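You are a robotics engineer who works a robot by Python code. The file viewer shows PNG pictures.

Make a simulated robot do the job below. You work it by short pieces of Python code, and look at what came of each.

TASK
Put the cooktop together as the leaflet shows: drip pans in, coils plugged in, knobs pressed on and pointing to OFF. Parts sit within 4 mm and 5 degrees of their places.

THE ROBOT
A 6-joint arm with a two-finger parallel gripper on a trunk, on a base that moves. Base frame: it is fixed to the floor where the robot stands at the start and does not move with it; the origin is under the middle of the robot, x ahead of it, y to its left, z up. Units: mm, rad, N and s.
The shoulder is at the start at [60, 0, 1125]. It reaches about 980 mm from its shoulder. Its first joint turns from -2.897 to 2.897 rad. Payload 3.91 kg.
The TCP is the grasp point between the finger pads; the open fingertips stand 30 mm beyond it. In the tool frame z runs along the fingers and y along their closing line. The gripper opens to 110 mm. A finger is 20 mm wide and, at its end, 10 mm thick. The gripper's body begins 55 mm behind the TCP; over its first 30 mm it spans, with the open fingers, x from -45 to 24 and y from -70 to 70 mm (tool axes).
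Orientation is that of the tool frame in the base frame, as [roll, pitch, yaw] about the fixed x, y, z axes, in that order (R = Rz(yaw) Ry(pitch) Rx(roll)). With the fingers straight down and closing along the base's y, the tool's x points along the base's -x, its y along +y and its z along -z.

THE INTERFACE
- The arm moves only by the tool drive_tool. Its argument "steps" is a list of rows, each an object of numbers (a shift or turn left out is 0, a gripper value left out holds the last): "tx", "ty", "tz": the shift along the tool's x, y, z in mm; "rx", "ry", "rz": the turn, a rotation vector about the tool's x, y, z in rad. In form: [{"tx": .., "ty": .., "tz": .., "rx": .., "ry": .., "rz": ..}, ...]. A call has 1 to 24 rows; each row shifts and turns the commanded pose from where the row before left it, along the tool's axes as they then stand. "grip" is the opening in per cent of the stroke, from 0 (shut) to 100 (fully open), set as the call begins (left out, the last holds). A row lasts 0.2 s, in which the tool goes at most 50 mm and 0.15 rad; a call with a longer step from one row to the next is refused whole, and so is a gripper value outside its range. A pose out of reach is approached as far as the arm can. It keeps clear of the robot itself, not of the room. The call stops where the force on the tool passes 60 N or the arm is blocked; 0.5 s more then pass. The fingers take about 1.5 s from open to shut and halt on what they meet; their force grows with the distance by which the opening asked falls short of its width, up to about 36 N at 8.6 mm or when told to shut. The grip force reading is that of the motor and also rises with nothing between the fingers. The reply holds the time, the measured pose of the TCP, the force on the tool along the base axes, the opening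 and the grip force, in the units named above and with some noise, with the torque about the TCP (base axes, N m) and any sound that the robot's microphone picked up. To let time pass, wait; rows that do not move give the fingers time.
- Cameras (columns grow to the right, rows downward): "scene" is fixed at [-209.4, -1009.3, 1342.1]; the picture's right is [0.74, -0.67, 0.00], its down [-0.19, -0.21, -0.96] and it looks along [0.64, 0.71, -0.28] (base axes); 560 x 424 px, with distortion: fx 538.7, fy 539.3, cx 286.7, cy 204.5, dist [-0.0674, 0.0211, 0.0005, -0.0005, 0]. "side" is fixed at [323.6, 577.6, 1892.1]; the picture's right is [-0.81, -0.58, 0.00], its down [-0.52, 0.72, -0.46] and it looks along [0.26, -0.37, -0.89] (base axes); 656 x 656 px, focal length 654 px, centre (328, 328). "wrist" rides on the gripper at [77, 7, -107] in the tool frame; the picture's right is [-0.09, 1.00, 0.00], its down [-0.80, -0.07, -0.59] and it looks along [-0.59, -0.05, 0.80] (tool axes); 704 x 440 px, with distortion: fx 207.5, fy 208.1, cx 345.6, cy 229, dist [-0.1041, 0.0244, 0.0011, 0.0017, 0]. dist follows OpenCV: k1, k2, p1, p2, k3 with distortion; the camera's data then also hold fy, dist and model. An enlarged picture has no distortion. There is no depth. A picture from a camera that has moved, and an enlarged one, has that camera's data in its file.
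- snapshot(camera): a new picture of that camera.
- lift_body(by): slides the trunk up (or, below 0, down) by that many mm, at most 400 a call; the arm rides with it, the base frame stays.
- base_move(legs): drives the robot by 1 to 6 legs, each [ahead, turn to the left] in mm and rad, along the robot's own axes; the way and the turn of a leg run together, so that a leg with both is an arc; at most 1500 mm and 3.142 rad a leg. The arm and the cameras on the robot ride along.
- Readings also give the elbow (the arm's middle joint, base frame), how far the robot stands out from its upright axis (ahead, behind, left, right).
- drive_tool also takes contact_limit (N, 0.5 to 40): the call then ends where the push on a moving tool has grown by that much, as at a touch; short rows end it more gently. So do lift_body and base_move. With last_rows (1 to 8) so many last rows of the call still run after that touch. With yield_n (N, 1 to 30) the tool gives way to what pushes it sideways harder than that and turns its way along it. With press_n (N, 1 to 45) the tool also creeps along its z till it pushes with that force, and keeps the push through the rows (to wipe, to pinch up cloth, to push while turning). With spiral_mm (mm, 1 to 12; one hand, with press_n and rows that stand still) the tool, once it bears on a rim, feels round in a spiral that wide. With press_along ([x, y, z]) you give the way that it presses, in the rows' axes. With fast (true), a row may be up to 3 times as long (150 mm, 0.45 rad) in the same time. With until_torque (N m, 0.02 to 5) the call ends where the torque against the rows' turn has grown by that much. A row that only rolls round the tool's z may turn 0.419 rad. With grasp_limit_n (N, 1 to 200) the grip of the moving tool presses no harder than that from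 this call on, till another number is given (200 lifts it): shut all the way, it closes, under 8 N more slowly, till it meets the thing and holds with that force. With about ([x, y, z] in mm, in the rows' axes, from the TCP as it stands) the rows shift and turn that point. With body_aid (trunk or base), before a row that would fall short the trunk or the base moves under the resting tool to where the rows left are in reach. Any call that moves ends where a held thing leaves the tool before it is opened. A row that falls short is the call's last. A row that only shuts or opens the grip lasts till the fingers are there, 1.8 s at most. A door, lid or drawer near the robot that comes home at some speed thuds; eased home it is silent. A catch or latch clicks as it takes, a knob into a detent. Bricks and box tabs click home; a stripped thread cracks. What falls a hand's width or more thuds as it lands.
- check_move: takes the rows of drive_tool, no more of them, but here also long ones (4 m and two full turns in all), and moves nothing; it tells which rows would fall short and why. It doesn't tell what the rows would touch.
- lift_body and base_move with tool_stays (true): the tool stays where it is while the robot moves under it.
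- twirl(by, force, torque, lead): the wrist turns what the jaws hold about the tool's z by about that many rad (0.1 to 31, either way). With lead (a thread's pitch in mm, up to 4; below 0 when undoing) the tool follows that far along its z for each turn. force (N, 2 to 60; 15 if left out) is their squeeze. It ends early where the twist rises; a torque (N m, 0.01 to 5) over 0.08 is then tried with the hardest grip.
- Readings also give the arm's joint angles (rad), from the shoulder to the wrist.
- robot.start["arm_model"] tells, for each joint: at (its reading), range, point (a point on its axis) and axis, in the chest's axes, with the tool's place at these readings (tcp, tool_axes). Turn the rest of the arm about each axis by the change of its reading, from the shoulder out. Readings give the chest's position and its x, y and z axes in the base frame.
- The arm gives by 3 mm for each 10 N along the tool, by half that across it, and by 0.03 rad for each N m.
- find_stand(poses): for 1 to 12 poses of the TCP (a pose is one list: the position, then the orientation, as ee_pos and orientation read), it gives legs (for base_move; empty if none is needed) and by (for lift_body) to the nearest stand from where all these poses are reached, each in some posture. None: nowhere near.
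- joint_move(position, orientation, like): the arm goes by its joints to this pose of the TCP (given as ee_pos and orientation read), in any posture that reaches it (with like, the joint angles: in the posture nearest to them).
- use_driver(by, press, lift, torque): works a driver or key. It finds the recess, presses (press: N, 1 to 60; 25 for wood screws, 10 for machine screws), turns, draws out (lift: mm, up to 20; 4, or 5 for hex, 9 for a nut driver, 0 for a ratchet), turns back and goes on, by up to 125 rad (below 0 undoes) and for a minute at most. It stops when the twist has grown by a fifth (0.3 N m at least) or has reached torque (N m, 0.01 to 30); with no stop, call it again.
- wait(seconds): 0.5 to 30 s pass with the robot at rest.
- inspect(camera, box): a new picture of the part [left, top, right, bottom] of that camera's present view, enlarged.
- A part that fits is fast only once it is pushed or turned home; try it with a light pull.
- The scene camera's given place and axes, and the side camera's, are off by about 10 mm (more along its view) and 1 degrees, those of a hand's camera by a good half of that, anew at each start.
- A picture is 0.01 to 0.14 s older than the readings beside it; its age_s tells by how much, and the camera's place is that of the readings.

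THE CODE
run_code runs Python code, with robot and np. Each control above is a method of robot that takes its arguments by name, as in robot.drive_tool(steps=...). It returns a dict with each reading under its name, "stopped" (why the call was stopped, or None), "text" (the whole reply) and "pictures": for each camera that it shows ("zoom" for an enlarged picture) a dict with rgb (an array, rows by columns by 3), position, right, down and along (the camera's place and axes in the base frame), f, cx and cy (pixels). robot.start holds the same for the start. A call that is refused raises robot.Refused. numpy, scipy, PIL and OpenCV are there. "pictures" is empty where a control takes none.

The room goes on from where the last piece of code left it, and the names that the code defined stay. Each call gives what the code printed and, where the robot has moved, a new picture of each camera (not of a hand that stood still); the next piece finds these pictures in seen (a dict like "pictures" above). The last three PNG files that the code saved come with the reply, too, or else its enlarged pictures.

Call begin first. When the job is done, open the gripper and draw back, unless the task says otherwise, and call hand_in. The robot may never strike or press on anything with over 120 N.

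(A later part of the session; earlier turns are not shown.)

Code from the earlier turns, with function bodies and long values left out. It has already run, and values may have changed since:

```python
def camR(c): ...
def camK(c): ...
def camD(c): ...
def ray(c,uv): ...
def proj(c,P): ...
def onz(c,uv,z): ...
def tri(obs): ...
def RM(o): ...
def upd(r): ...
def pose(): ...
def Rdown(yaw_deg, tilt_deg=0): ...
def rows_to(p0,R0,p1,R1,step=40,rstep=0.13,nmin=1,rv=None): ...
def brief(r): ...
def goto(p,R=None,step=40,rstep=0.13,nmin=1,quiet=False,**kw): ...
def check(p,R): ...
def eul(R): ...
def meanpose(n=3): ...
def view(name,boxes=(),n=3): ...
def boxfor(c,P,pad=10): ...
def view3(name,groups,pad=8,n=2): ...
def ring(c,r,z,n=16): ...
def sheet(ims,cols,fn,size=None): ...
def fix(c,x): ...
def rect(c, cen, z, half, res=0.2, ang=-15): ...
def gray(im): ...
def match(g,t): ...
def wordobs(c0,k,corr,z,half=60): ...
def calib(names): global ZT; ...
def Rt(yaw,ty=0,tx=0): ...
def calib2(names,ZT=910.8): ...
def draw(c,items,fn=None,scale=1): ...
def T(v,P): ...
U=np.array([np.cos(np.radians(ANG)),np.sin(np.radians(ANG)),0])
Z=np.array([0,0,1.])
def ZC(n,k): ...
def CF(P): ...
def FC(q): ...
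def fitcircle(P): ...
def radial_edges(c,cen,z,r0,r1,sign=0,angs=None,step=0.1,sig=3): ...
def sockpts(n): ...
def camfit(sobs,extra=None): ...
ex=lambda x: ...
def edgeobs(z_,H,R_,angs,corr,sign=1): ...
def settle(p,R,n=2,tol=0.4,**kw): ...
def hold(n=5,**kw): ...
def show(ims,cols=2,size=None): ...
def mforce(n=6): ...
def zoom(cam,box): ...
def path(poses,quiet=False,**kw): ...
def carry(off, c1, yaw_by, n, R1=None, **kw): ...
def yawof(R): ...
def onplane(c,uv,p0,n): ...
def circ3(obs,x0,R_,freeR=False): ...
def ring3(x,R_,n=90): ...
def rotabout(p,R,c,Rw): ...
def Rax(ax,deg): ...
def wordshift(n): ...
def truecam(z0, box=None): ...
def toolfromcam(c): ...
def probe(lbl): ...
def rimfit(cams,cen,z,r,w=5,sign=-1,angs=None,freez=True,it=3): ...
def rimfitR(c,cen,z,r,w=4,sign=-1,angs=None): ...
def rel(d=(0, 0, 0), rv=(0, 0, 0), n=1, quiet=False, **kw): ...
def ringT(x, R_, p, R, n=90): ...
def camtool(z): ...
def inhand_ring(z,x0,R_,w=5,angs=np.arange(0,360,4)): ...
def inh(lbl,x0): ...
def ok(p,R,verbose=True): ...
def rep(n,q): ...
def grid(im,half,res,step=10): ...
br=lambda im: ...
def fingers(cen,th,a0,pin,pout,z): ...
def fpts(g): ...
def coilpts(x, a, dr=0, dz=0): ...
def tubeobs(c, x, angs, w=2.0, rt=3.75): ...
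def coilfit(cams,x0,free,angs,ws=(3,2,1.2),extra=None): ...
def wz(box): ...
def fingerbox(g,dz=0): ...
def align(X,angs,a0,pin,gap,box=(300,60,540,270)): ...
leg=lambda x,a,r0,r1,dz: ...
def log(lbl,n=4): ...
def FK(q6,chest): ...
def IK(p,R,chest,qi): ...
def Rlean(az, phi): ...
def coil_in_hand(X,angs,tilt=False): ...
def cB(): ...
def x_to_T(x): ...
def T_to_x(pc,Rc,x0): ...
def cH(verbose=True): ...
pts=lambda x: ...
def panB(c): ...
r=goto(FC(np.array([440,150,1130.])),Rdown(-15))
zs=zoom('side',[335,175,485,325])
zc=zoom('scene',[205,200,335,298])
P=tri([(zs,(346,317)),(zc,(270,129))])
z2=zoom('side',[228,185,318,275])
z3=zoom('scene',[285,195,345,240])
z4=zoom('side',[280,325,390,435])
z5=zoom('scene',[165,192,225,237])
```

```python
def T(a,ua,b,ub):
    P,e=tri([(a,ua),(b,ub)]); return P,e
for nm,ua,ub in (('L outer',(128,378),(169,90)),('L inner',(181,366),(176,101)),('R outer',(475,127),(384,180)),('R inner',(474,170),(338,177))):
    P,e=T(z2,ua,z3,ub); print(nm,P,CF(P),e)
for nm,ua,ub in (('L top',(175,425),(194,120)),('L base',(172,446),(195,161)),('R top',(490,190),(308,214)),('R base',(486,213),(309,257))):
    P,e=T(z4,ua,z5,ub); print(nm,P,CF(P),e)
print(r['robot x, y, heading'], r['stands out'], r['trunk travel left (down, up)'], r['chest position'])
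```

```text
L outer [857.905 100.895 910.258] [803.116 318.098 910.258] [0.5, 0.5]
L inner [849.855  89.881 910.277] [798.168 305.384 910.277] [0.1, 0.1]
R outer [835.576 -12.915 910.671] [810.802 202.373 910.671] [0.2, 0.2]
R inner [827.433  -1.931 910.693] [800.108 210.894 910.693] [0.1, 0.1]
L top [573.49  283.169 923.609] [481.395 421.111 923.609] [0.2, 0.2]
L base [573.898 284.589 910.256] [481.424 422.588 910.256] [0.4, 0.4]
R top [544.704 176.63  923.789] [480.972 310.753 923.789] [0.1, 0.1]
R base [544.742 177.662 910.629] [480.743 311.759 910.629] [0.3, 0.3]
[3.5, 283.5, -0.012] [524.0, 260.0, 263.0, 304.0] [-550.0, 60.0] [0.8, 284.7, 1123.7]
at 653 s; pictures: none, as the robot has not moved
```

```python
r=robot.base_move(legs=[[145,0]]); upd(r); brief(r); print(r['robot x, y, heading'], r['stopped'])
for p,y in (((847,84,922),53.8),((824,3,922),-53.4),((847,84,1000),53.8),((573.6,283.8,945),-15),((544.7,177,945),-15),((544.7,177,1030),-15)):
    print(p, ok(np.array(p,float),Rdown(y)))
```

```text
t=655.0 p=[ 609.7   29.9 1130. ] yaw=-14.70 z=[-0.002 -0.    -1.   ] F=[-0.2 -0.7 -0.8] M=[-0.02 -0.04  0.01] gap=15.6 ff=0.0 stop=None
[148.1, 278.5, -0.018] None
(847, 84, 922) True
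(824, 3, 922) True
(847, 84, 1000) True
(573.6, 283.8, 945) True
(544.7, 177, 945) True
(544.7, 177, 1030) True
at 655 s; pictures: scene, wrist, side
```

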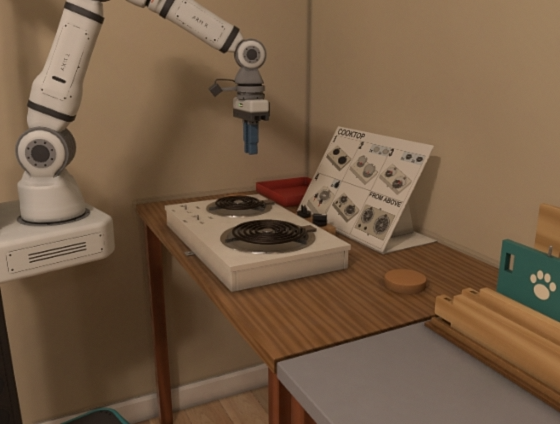

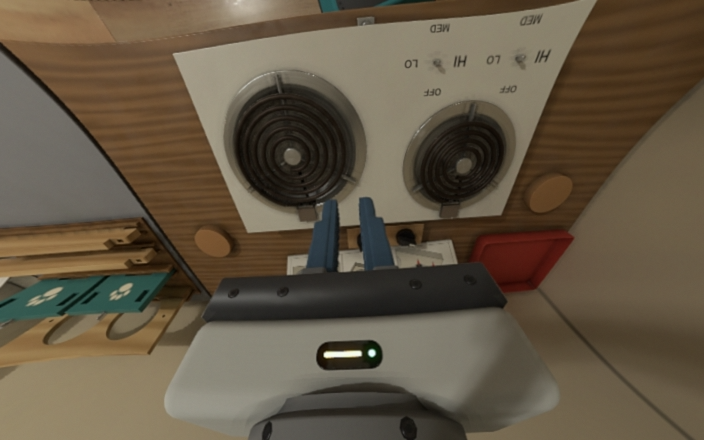

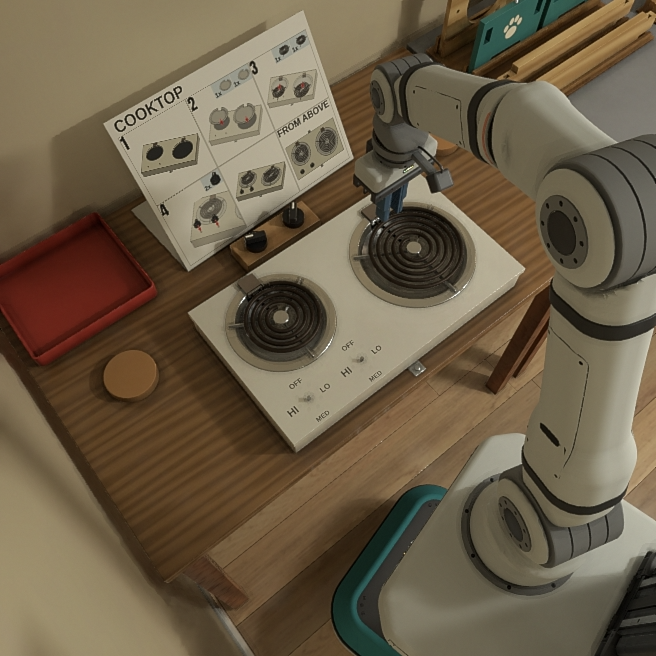

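```python
SL=FC(np.array([481.2,421.6,923.7])); SR=FC(np.array([480.9,311.2,923.7]))
def wbox(P,half=12):
    c=robot.snapshot(camera='wrist')['pictures']['wrist']
    # project with distortion
    d=np.array(P)-np.array(c['position']); x=d@np.array(c['right'])/(d@np.array(c['along'])); y=d@np.array(c['down'])/(d@np.array(c['along']))
    k1,k2,p1,p2,k3=-0.1041,0.0244,0.0011,0.0017,0
    r2=x*x+y*y; s=1+k1*r2+k2*r2*r2
    xd=x*s+2*p1*x*y+p2*(r2+2*x*x); yd=y*s+p1*(r2+2*y*y)+2*p2*x*y
    u=207.5*xd+345.6; v=208.1*yd+229
    return [int(round(u-half*1.6)),int(round(v-half)),int(round(u+half*1.6)),int(round(v+half))]
r=goto(FC(np.array([558,304,1060.])),Rdown(-14.9),grip=30)
r=goto(FC(np.array([558,304,972.])),Rdown(-14.9),step=25); r=hold(2)
bR=wbox(SR,15); print(bR); wR=wz(bR); wRa=wz(wbox(SR,70))
r=goto(FC(np.array([558,414.5,972.])),Rdown(-14.9),step=25); r=hold(2)
bL=wbox(SL,15); print(bL); wL=wz(bL); wLa=wz(wbox(SL,70))
show([wR['rgb'],wL['rgb'],wRa['rgb'],wLa['rgb']],cols=2)
```

```text
t=656.2 p=[ 619.9  150.5 1058.9] yaw=-14.70 z=[-0.003 -0.002 -1.   ] F=[0.  0.2 0.7] M=[-0.06 -0.01 -0.01] gap=32.7 ff=0.1 stop=None
t=657.4 p=[616.6 150.9 971.6] yaw=-15.22 z=[ 0.003  0.008 -1.   ] F=[ 0.2 -0.4 -0.3] M=[ 0.   -0.01 -0.03] gap=32.7 ff=0.1 stop=None
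t=657.8 p=[616.7 150.8 971.9] yaw=-15.22 z=[ 0.005  0.008 -1.   ] F=[ 0.3  0.3 -0.2] M=[-0.03  0.    0.  ] gap=32.7 ff=0.1 stop=None
[321, 71, 369, 101]
t=659.3 p=[646.5 256.7 972.2] yaw=-14.70 z=[-0.005 -0.006 -1.   ] F=[ 0.1  0.3 -0.2] M=[0.   0.02 0.01] gap=32.7 ff=0.1 stop=None
t=659.8 p=[645.9 257.5 971.7] yaw=-14.70 z=[-0.003 -0.004 -1.   ] F=[0.3 0.2 0.4] M=[ 0.   -0.01  0.  ] gap=32.7 ff=0.0 stop=None
[324, 70, 372, 100]
at 660 s; pictures: scene, wrist, side, v063.png
```

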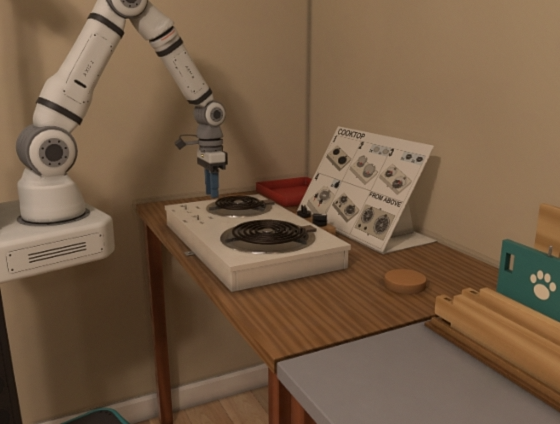

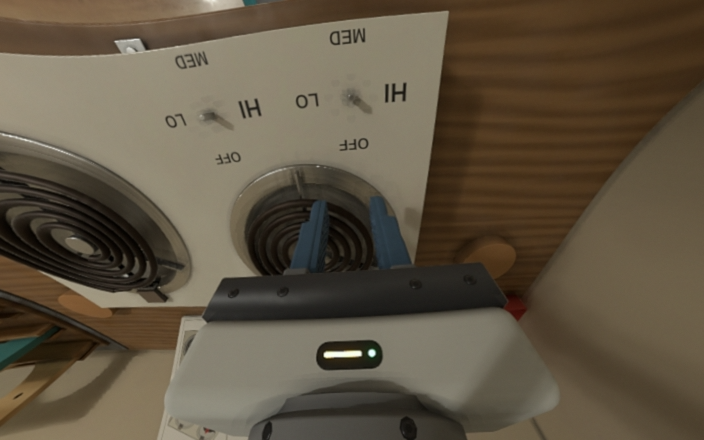

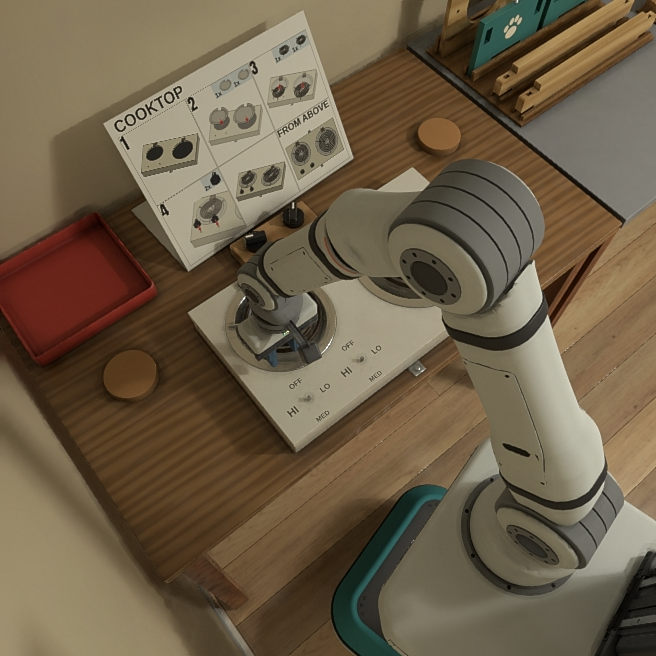

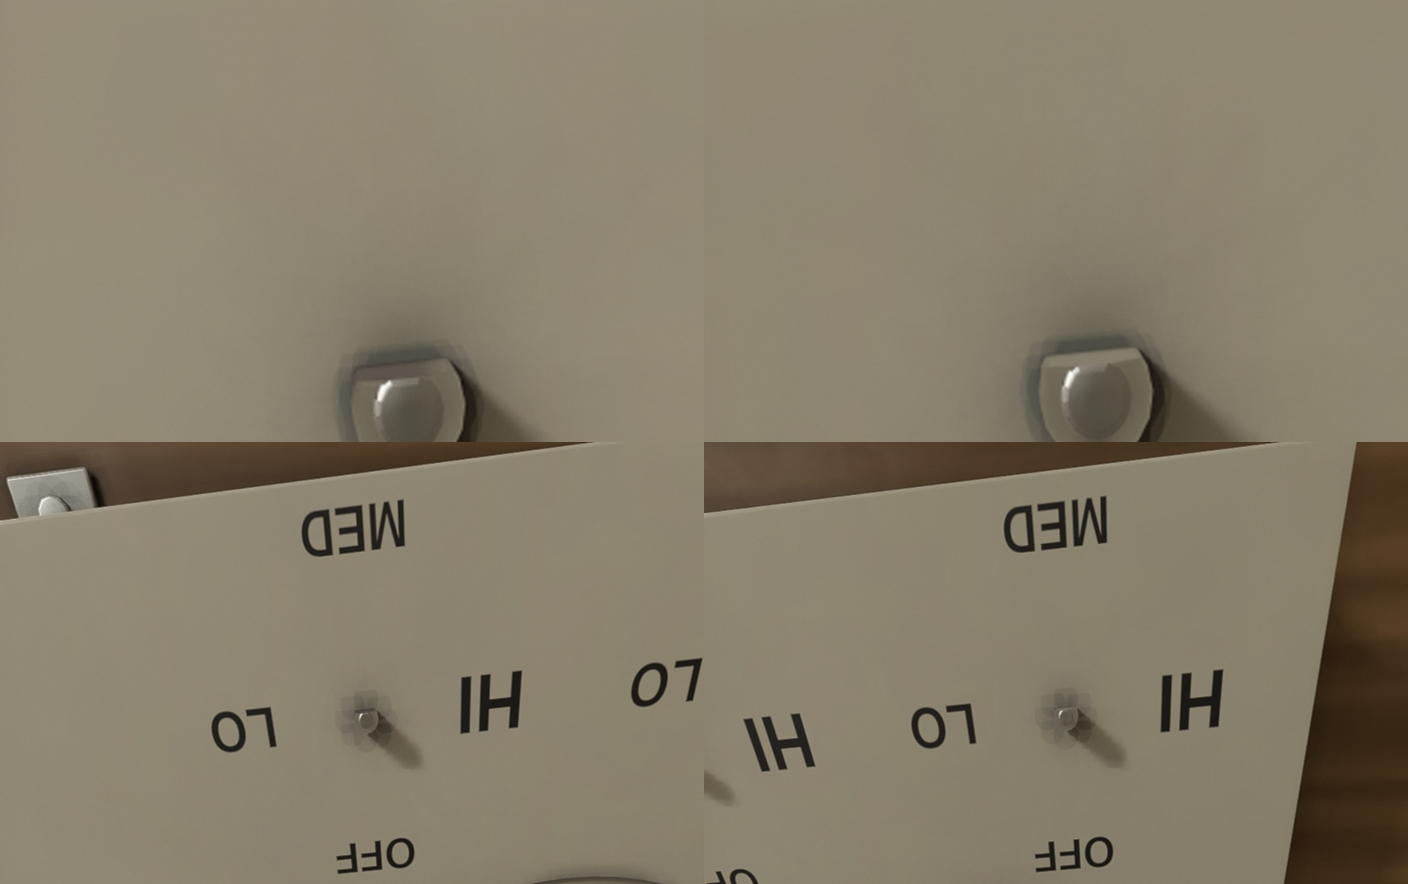

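```python
wL=wz([327,80,375,110])
ims=[]
for c,S in ((wR,SR),(wL,SL)):
    o=rect(c,S[:2],922.5,8,0.025,ang=-14.9)
    print(type(o))
    ims.append(o[0] if isinstance(o,tuple) else o)
show(ims,cols=2)
for c,uv in ((wR,(408,412)),):
    P=onz(c,uv,923.7); print(CF(P))
```

```text
<class 'tuple'>
<class 'tuple'>
[[481.32  311.348 923.7  ]]
at 660 s; pictures: v064.png
```

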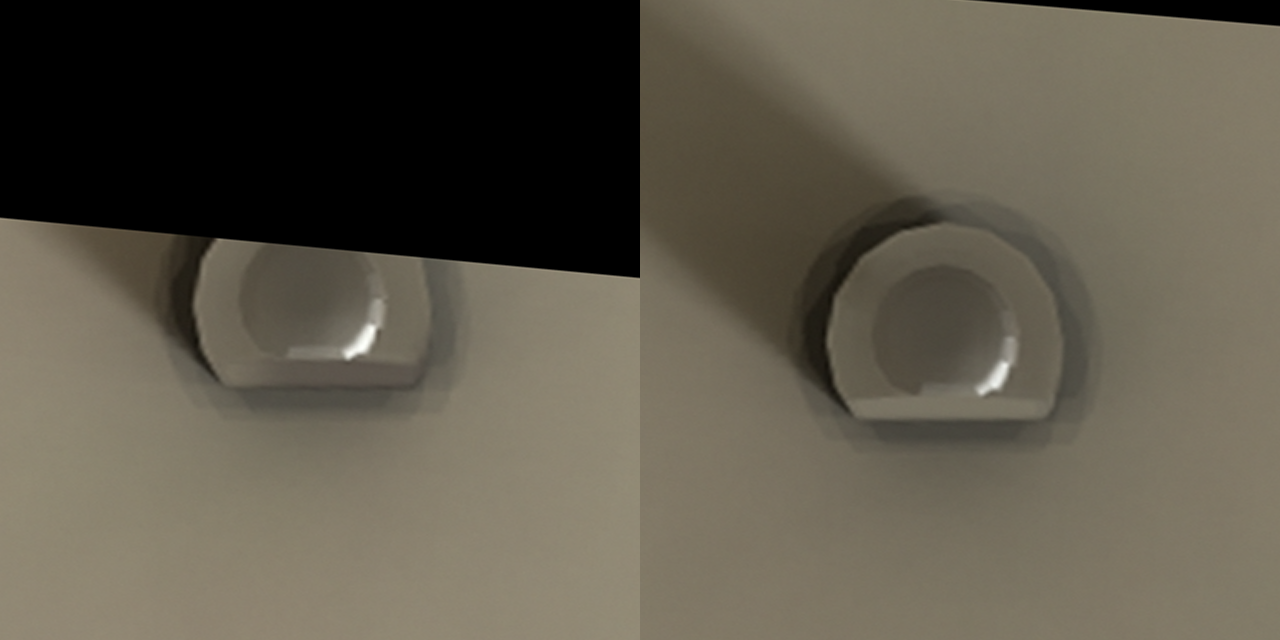

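```python
SR=FC(np.array([481.4,311.4,923.7])); SL=FC(np.array([480.8,422.0,923.7]))
KL=FC(np.array([796.0,299.8,910.4])); KR=FC(np.array([795.4,214.6,910.6]))
r=goto(FC(np.array([600,400,1030.])),Rdown(-14.9))
r=goto(np.array([KL[0],KL[1],1030.]),Rdown(53.8),grip=36)
r=goto(np.array([KL[0],KL[1],975.]),Rdown(53.8),step=20); r=hold(2)
k1=wz([290,150,410,250])
```

```text
t=660.7 p=[ 684.4  231.8 1031.6] yaw=-14.70 z=[-0.004 -0.004 -1.   ] F=[ 0.2 -0.2 -0.9] M=[ 0.01 -0.02  0.01] gap=32.7 ff=0.0 stop=None
t=663.1 p=[ 843.2   84.7 1030.2] yaw=53.66 z=[-0.001  0.002 -1.   ] F=[-0.9  0.  -0.8] M=[0.01 0.   0.01] gap=39.7 ff=0.1 stop=None
t=664.2 p=[845.8  87.2 974.2] yaw=53.43 z=[ 0.004 -0.001 -1.   ] F=[-0.2 -0.2  0.4] M=[ 0.03  0.01 -0.01] gap=39.7 ff=0.1 stop=None
t=664.7 p=[846.   87.1 974. ] yaw=53.43 z=[ 0.002  0.001 -1.   ] F=[ 0.1  0.  -0.3] M=[ 0.01  0.   -0.01] gap=39.7 ff=0.0 stop=None
at 665 s; pictures: scene, wrist, side, 1164_zoom.png
```

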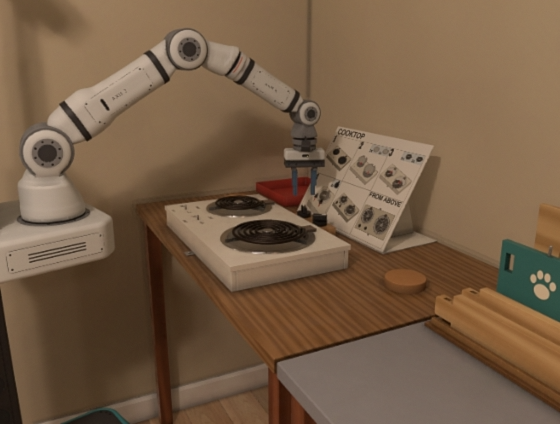

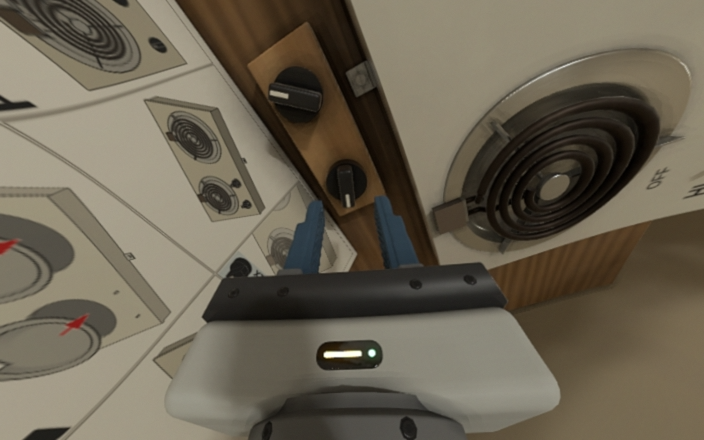

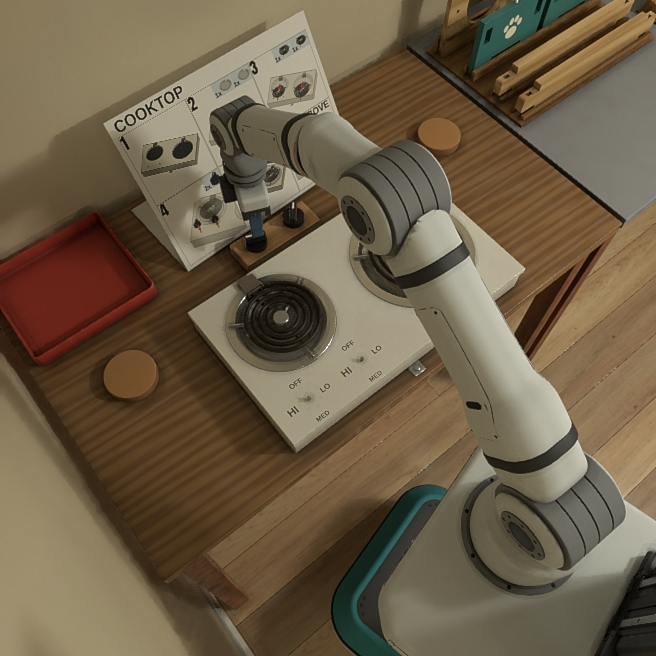

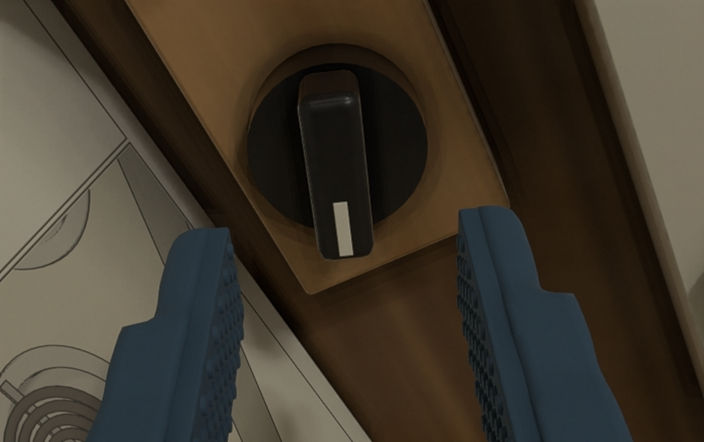

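```python
from scipy.optimize import least_squares
import cv2
from PIL import Image
def enh(c,g=0.5):
    a=(c['rgb'].astype(float)/255)**g*255*1.2
    d=dict(c); d['rgb']=np.clip(a,0,255).astype(np.uint8); return d
k2=wz([312,150,382,215])
show([enh(k2)['rgb'],enh(z2)['rgb'],enh(z3)['rgb']],cols=2)
print(k2['rgb'].shape)
```

```text
(442, 704, 3)
at 665 s; pictures: v065.png
```

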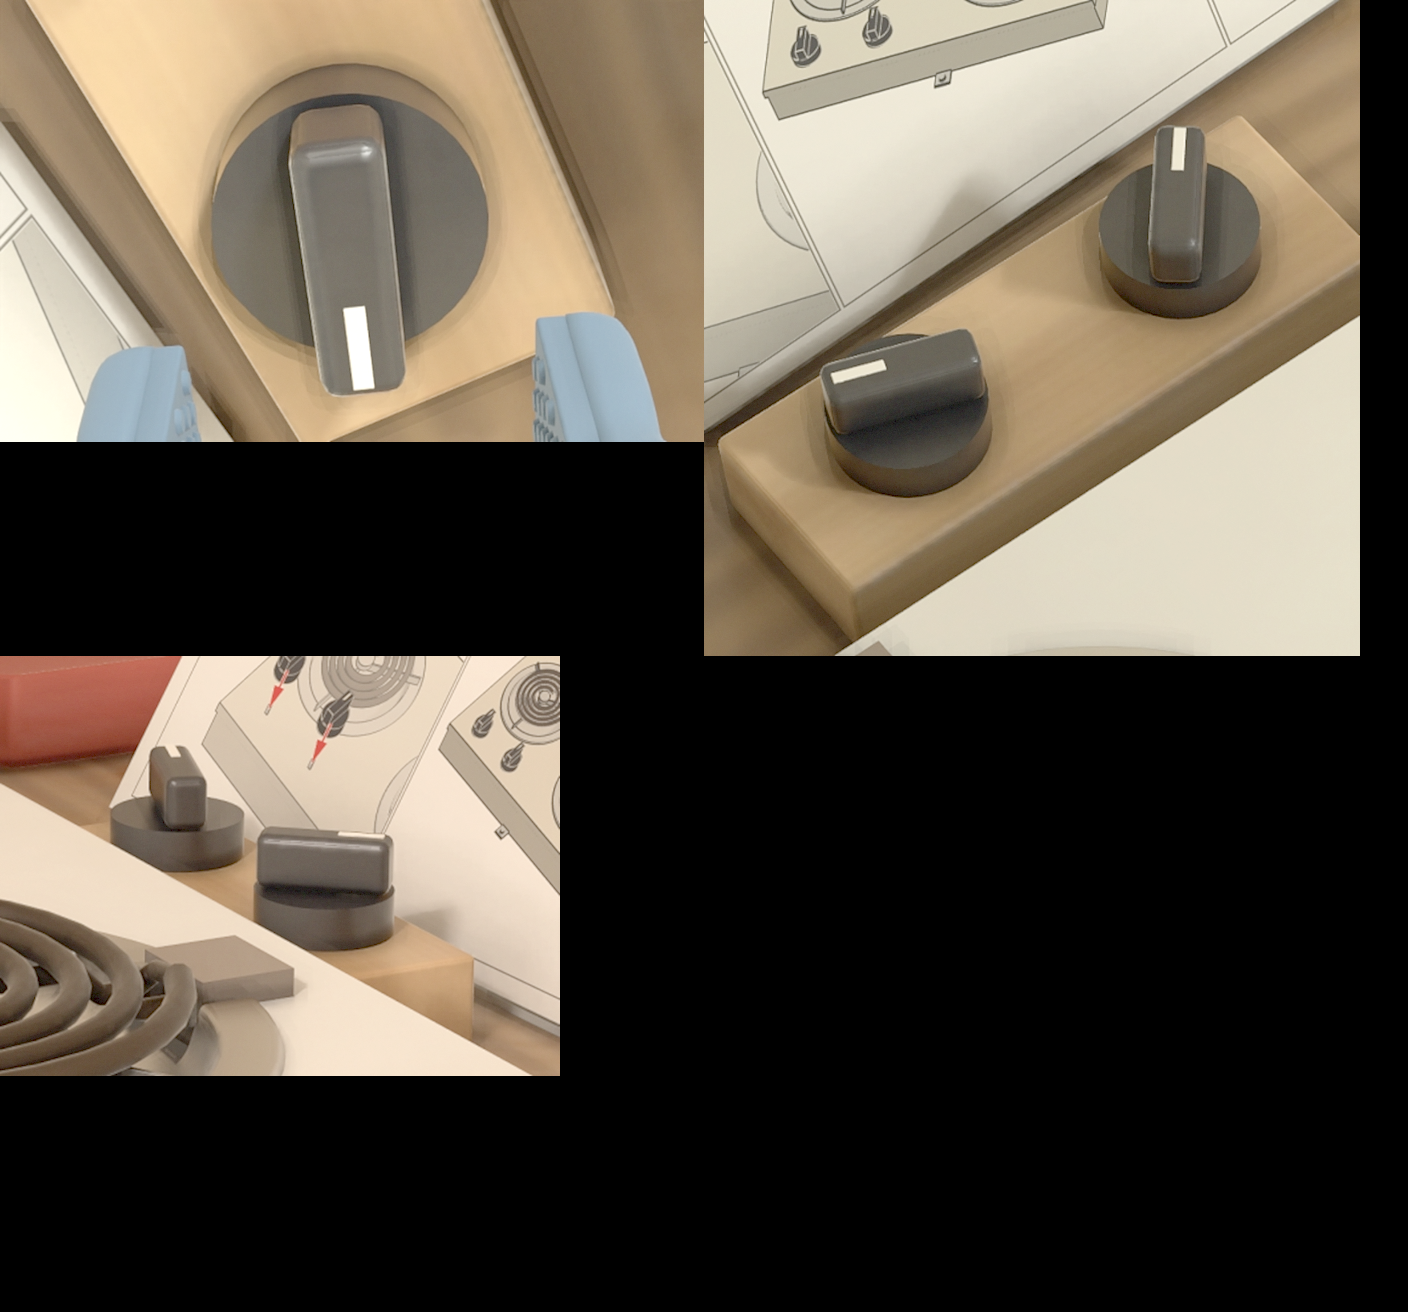

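```python
def circ_res(c,uvs,cen,z,R):
    P=onz(c,np.array(uvs,float),z); return np.linalg.norm(P[:,:2]-cen,axis=1)-R
obs_top={'z2L':[(205,468),(287,412),(122,405)],'z2R':[(396,222),(556,225),(476,288),(510,164)],'z3L':[(111,159),(244,158)],'z3R':[(254,234),(395,234)]}
def res(x):
    cL=x[0:2]; cR=x[2:4]; zt,zs_,zb,R,r0,r1,aL,aR=x[4:12]; cW=x[12:14]; aW=x[14]
    out=[]
    out+=list(circ_res(z2,[(205,468),(287,412)],cL,zs_,R))
    out+=list(circ_res(z2,[(396,222),(556,225),(476,288)],cR,zs_,R))
    out+=list(circ_res(z2,[(205,496)],cL,zb,R))
    out+=list(circ_res(z2,[(476,318)],cR,zb,R))
    out+=list(0.3*circ_res(z3,[(177,214)],cL,zb,R)); out+=list(0.3*circ_res(z3,[(325,293)],cR,zb,R))
    out+=list(0.3*circ_res(z3,[(177,175)],cL,zs_,R)); out+=list(0.3*circ_res(z3,[(325,252)],cR,zs_,R))
    out+=list(circ_res(z3,[(111,159),(244,158)],cL,zs_,R)); out+=list(circ_res(z3,[(254,234),(395,234)],cR,zs_,R))
    def mk(c,a,r): return np.array([c[0]+r*np.cos(a),c[1]+r*np.sin(a),zt])
    for cam,cen,a,o,i,s in ((z2,cL,aL,(128,378),(181,366),.27),(z3,cL,aL,(169,90),(176,101),.3),(z2,cR,aR,(475,127),(474,170),.27),(z3,cR,aR,(384,180),(338,177),.3),(k2,cW,aW,(364,389.5),(354.5,307),.16)):
        out+=list(s*(np.ravel(proj(cam,mk(cen,a,r1)[None]))[:2]-o)); out+=list(s*(np.ravel(proj(cam,mk(cen,a,r0)[None]))[:2]-i))
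    out+=list(circ_res(k2,[(211,225),(488,218),(345,93)],cW,zs_,R))
    out+=list(circ_res(k2,[(350,63)],cW,zb,R))
    return np.array(out)
x0=np.r_[KL[:2],KR[:2],910.4,892,878,22,6,20,np.radians(53.8),np.radians(-53.4),KL[:2],np.radians(53.8)]
s=least_squares(res,x0); KX=s.x; print(np.round(s.x,2), np.degrees(s.x[[10,11,14]])); print(np.round(s.fun,2))
def kdraw(c,cen,a,x=KX,dz=0):
    zt,zs_,zb,R,r0,r1=x[4:10]
    d=np.array([np.cos(a),np.sin(a),0]); C=np.array([cen[0],cen[1],zt+dz])
    return draw(enh(c),[(ring(np.array(cen),R,zs_+dz,72),(255,0,0),'c'),(ring(np.array(cen),R,zb+dz,72),(0,0,255),'c'),(np.array([C-21*d,C,C+r0*d,C+r1*d]),(0,160,0),'p')])
show([kdraw(k2,KX[12:14],KX[14]),kdraw(z2,KX[:2],KX[10]),kdraw(z3,KX[2:4],KX[11])],cols=2)
```

```text
[847.05  86.41 825.11   1.44 910.48 893.8  881.18  20.9    4.22  17.89   0.93  -0.94 847.88  86.57   0.96] [ 53.152 -53.816  55.103]
[-0.13  0.57  0.01 -0.09 -0.25  0.01  0.21 -0.13  0.   -0.01  0.06 -0.04 -0.03  0.11  0.28  0.36  0.31  0.31  0.05  0.41 -0.42 -0.05 -0.17  0.03  0.19 -0.08
  0.14  0.27  0.08  0.23  0.12  0.04  0.13 -0.09  0.15 -0.17 -0.23 -0.14 -0.11]
at 665 s; pictures: v066.png
```

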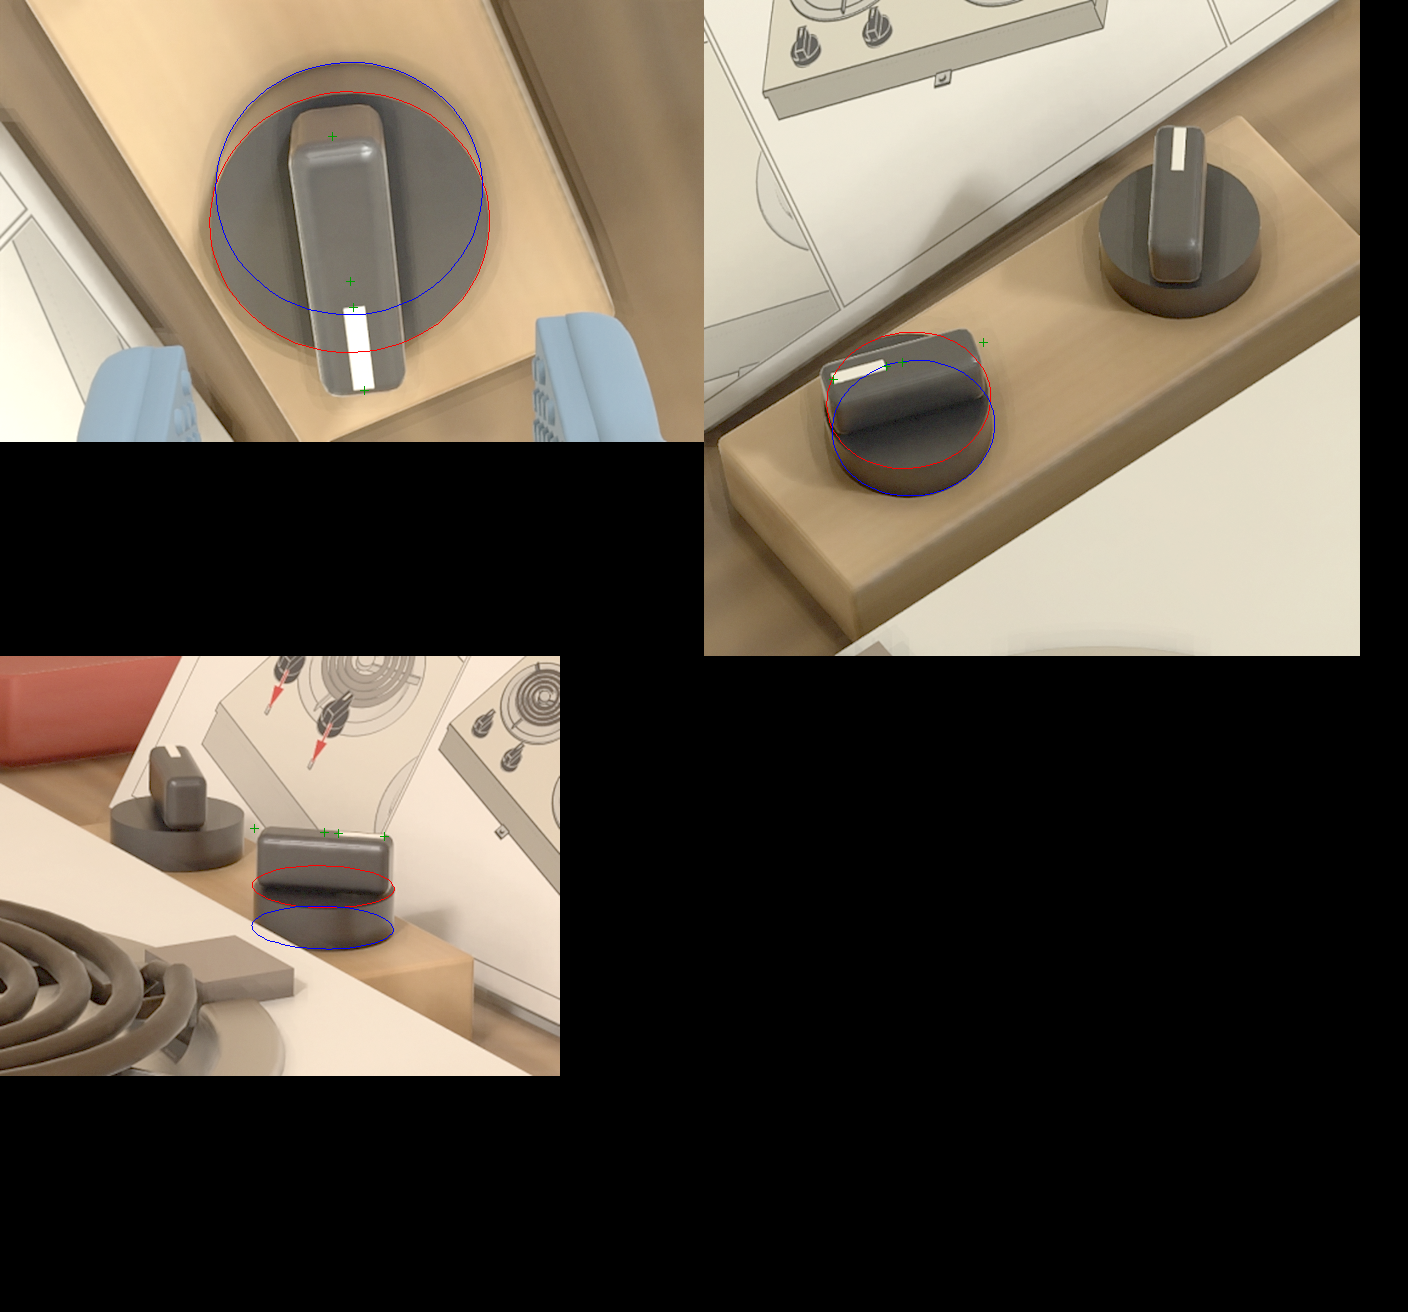

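```python
cK=KX[12:14].copy()
r=goto(np.array([cK[0],cK[1],945.]),Rdown(54.7),step=10,grip=26)
r=goto(np.array([cK[0],cK[1],926.]),Rdown(54.7),step=4,contact_limit=4)
log('down')
k3=wz([310,175,390,255]); z3b=zoom('scene',[285,195,345,240])
```

```text
t=665.7 p=[849.3  84.8 945.6] yaw=55.09 z=[ 0.005 -0.001 -1.   ] F=[-1.1 -0.2 -1.4] M=[0.02 0.   0.  ] gap=28.4 ff=0.1 stop=None
t=667.4 p=[846.4  85.7 926.7] yaw=54.47 z=[ 0.001  0.003 -1.   ] F=[0.3 0.6 0.1] M=[-0.03 -0.01  0.02] gap=28.4 ff=0.0 stop=None
down tcp [796.  300.2 926.5] F [0.29 0.07 0.04] M [-0.017  0.006  0.012] gap 28.4 0.1
at 669 s; pictures: scene, wrist, side, 1173_zoom.png, 1174_zoom.png
```

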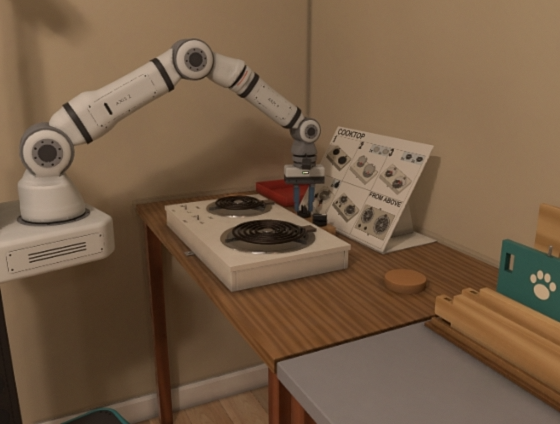

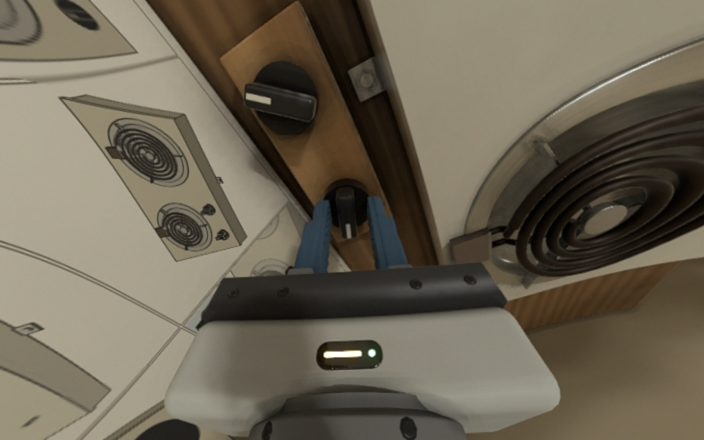

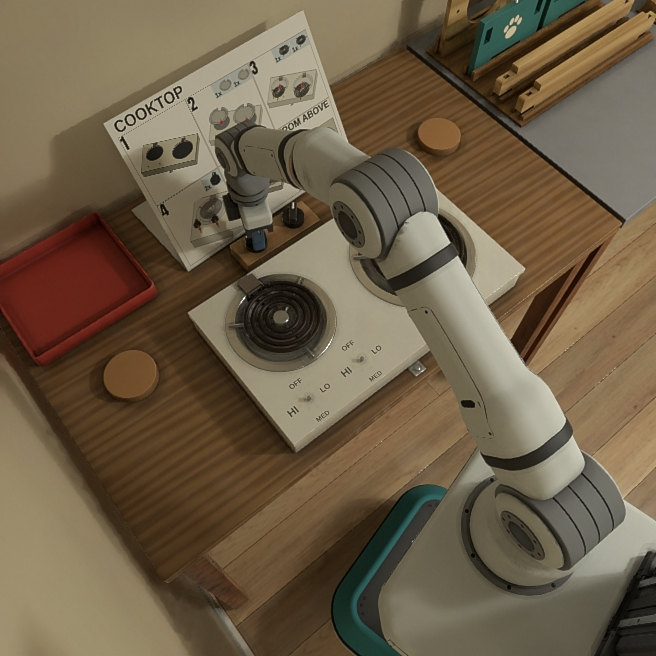

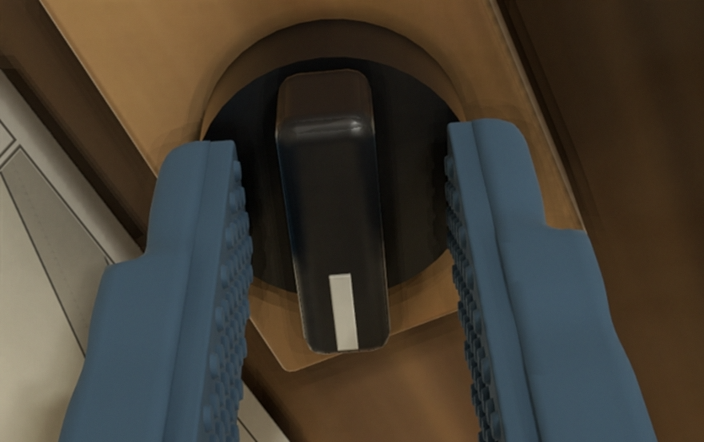

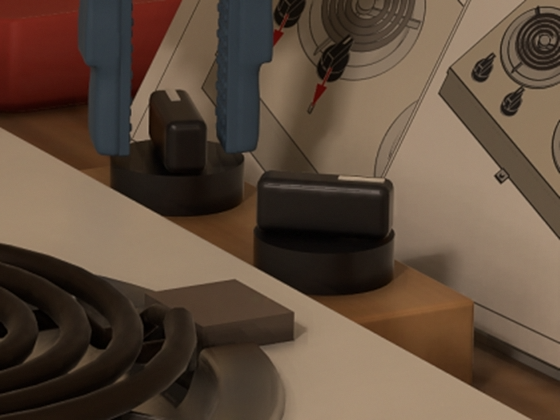

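```python
from scipy import ndimage as ndi
def markfit(c):
    g=c['rgb'].astype(float); m=(g.min(2)>95)&(np.abs(g[...,0]-g[...,2])<45)
    lab,n=ndi.label(m); best=None
    out=[]
    for i in range(1,n+1):
        ys,xs=np.nonzero(lab==i)
        if len(ys)<200 or len(ys)>20000: continue
        rr=cv2.minAreaRect(np.c_[xs,ys].astype(np.float32)); a,b=sorted(rr[1])
        fill=len(ys)/max(a*b,1)
        if fill>0.85 and 2.2<b/a<5: out.append((xs,ys))
    return out
def markpose(c,z):
    res_=[]
    for xs,ys in markfit(c):
        P=onz(c,np.c_[xs,ys].astype(float),z)[:,:2]
        cen=P.mean(0); w,v=np.linalg.eigh(np.cov((P-cen).T)); d=v[:,1]
        t=(P-cen)@d; res_.append((cen+d*(t.max()+t.min())/2,np.degrees(np.arctan2(d[1],d[0])),t.max()-t.min(),np.sqrt(12*w[0])))
    return res_
print(markpose(k2,910.48)); print(markpose(k3,910.48)); print(pose()[0])
p,R=pose()
m,a,L,_=markpose(k3,910.48)[0]
a=a if abs(a-54)<90 else a+180 if a<0 else a-180
d=np.array([np.cos(np.radians(a)),np.sin(np.radians(a))]); cen=m-11.05*d
print('centre',cen,'in tool',R.T@(np.r_[cen,893.8]-p), a, yawof(R))
show([kdraw(k3,cen,np.radians(a))],cols=1)
```

```text
[(array([854.109,  95.426]), np.float64(54.99635869907893), np.float64(13.605824573363543), np.float64(3.0661975176556457))]
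[(array([854.607,  94.029]), np.float64(54.94840412493852), np.float64(13.544168510555092), np.float64(2.9461463347771))]
[846.4  85.4 926.5]
centre [848.261  84.984] in tool [-0.645 -1.841 32.697] 54.94840412493852 54.465392731492
at 669 s; pictures: v067.png
```

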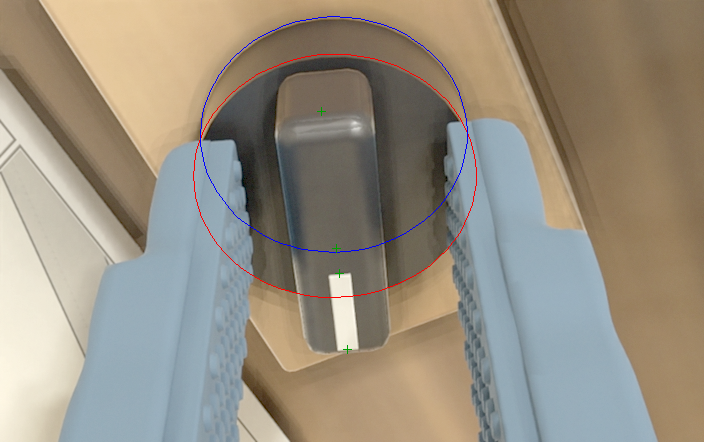

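```python
r=rel(np.r_[cen-p[:2],-1.6],rv=(0,0,np.radians(0.5)),n=4,contact_limit=3,grip=20)
log('low')
k4=wz([310,175,390,255]); p,R=pose()
m,a,L,_=markpose(k4,910.48)[0]; a=a%180
d=np.array([np.cos(np.radians(a)),np.sin(np.radians(a))]); cen=m-11.05*d
print('centre',cen,'in tool',R.T@(np.r_[cen,893.8]-p), a, yawof(R))
z3b=zoom('scene',[285,195,345,240])
```

```text
t=670.6 p=[849.9  86.2 924.7] yaw=55.04 z=[-0.003  0.004 -1.   ] F=[-0.2  0.1  0.1] M=[-0.02  0.04  0.  ] gap=21.7 ff=0.0 stop=None
low tcp [799.  301.8 924.9] F [ 0.07 -0.16 -0.06] M [ 0.008 -0.011  0.01 ] gap 21.7 0.0
Traceback (most recent call last):
  File "code118", line 4, in <module>
    m,a,L,_=markpose(k4,910.48)[0]; a=a%180
            ~~~~~~~~~~~~~~~~~~~^^^
IndexError: list index out of range
at 673 s; pictures: scene, wrist, side, 1181_zoom.png
```

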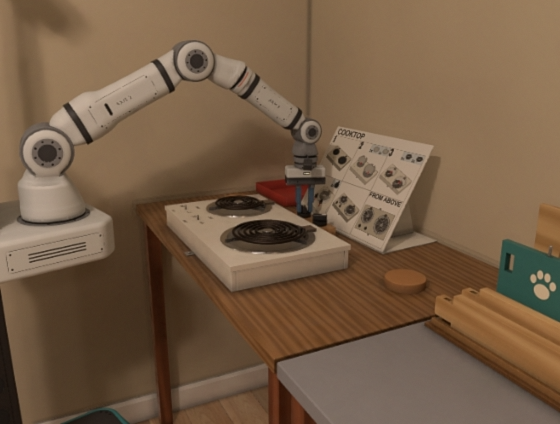

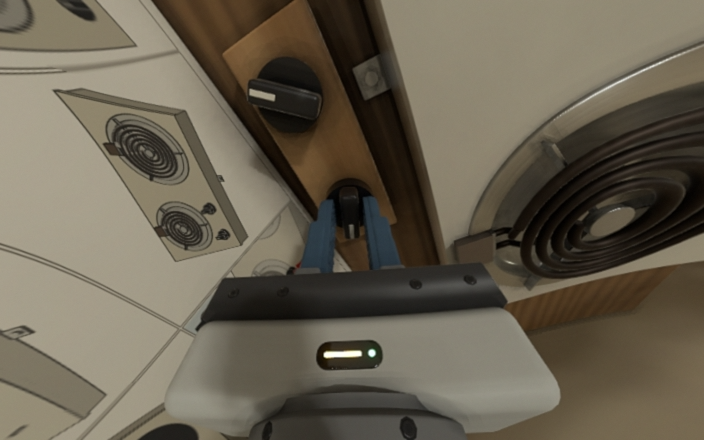

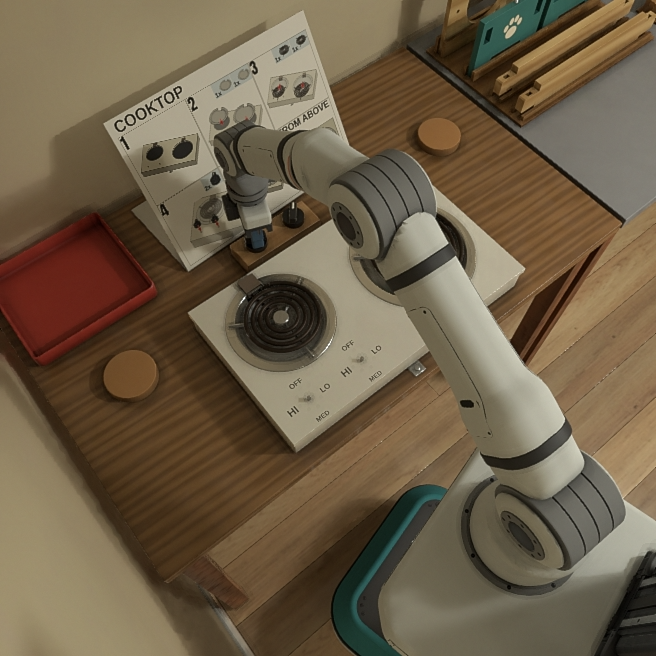

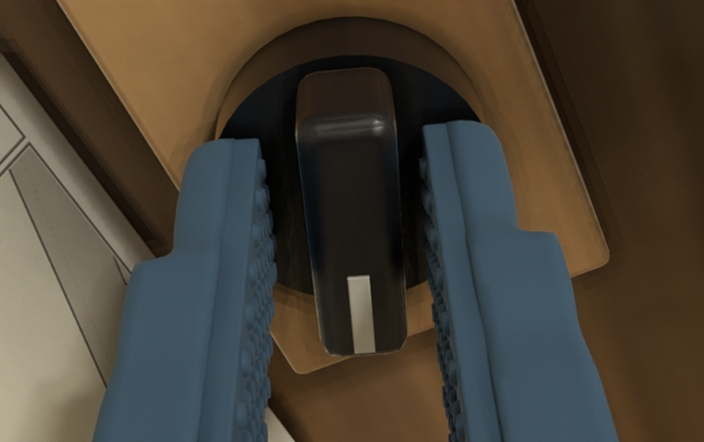

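```python
def markfit(c):
    g=c['rgb'].astype(float); out=[]
    for th in (95,80,65,55):
        m=(g.min(2)>th)&(np.abs(g[...,0]-g[...,2])<45)&(g[...,0]>g[...,2]-5)
        lab,n=ndi.label(m)
        for i in range(1,n+1):
            ys,xs=np.nonzero(lab==i)
            if len(ys)<500 or len(ys)>20000: continue
            rr=cv2.minAreaRect(np.c_[xs,ys].astype(np.float32)); a,b=sorted(rr[1])
            if len(ys)/max(a*b,1)>0.85 and 2.8<b/a<5: out.append((xs,ys))
        if out: return out
    return out
def knob_in_tool(c,ztop):
    p,R=pose(); m,a,L,wd=markpose(c,ztop)[0]; y=yawof(R)
    a=y+((a-y+90)%180-90)
    d=np.array([np.cos(np.radians(a)),np.sin(np.radians(a))]); cen=m-11.05*d
    t=R.T@(np.r_[cen,ztop]-p); print('centre',cen,'top in tool',np.round(t,2),'yaw',round(a,2),'hand',round(y,2),'L',round(L,2),round(wd,2))
    return cen,a,t
cen,a,t=knob_in_tool(k4,910.48)
```

```text
centre [849.034  86.802] top in tool [-0.08  0.81 14.42] yaw 54.9 hand 54.92 L 13.63 2.89
at 673 s; pictures: none, as the robot has not moved
```

```python
r=hold(6,grip=0); log('pinch')
k5=wz([310,175,390,255]); cen,a,t=knob_in_tool(k5,910.48)
r=rel(8*Z,n=6,contact_limit=10); log('lift')
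z3b=zoom('scene',[285,190,345,235])
```

```text
t=674.4 p=[849.9  85.7 925.4] yaw=54.92 z=[-0.003  0.005 -1.   ] F=[-0.3  0.1 -0.2] M=[0. 0. 0.] gap=11.7 ff=36.3 stop=None
pinch tcp [799.2 301.3 925.4] F [-0.    0.11  0.2 ] M [-0.003  0.01  -0.02 ] gap 11.7 36.0
centre [850.127  85.161] top in tool [ 0.28 -0.66 14.92] yaw 56.58 hand 54.92 L 13.64 2.85
t=678.1 p=[848.8  85.  932.1] yaw=54.92 z=[-0.003  0.005 -1.   ] F=[ 0.8  0.3 -0.6] M=[ 0.04 -0.01 -0.02] gap=11.7 ff=35.7 stop=None
lift tcp [798.4 300.5 932. ] F [ 0.04  0.19 -0.27] M [ 0.007  0.002 -0.003] gap 11.7 36.1
at 680 s; pictures: scene, wrist, side, 1188_zoom.png, 1194_zoom.png
```

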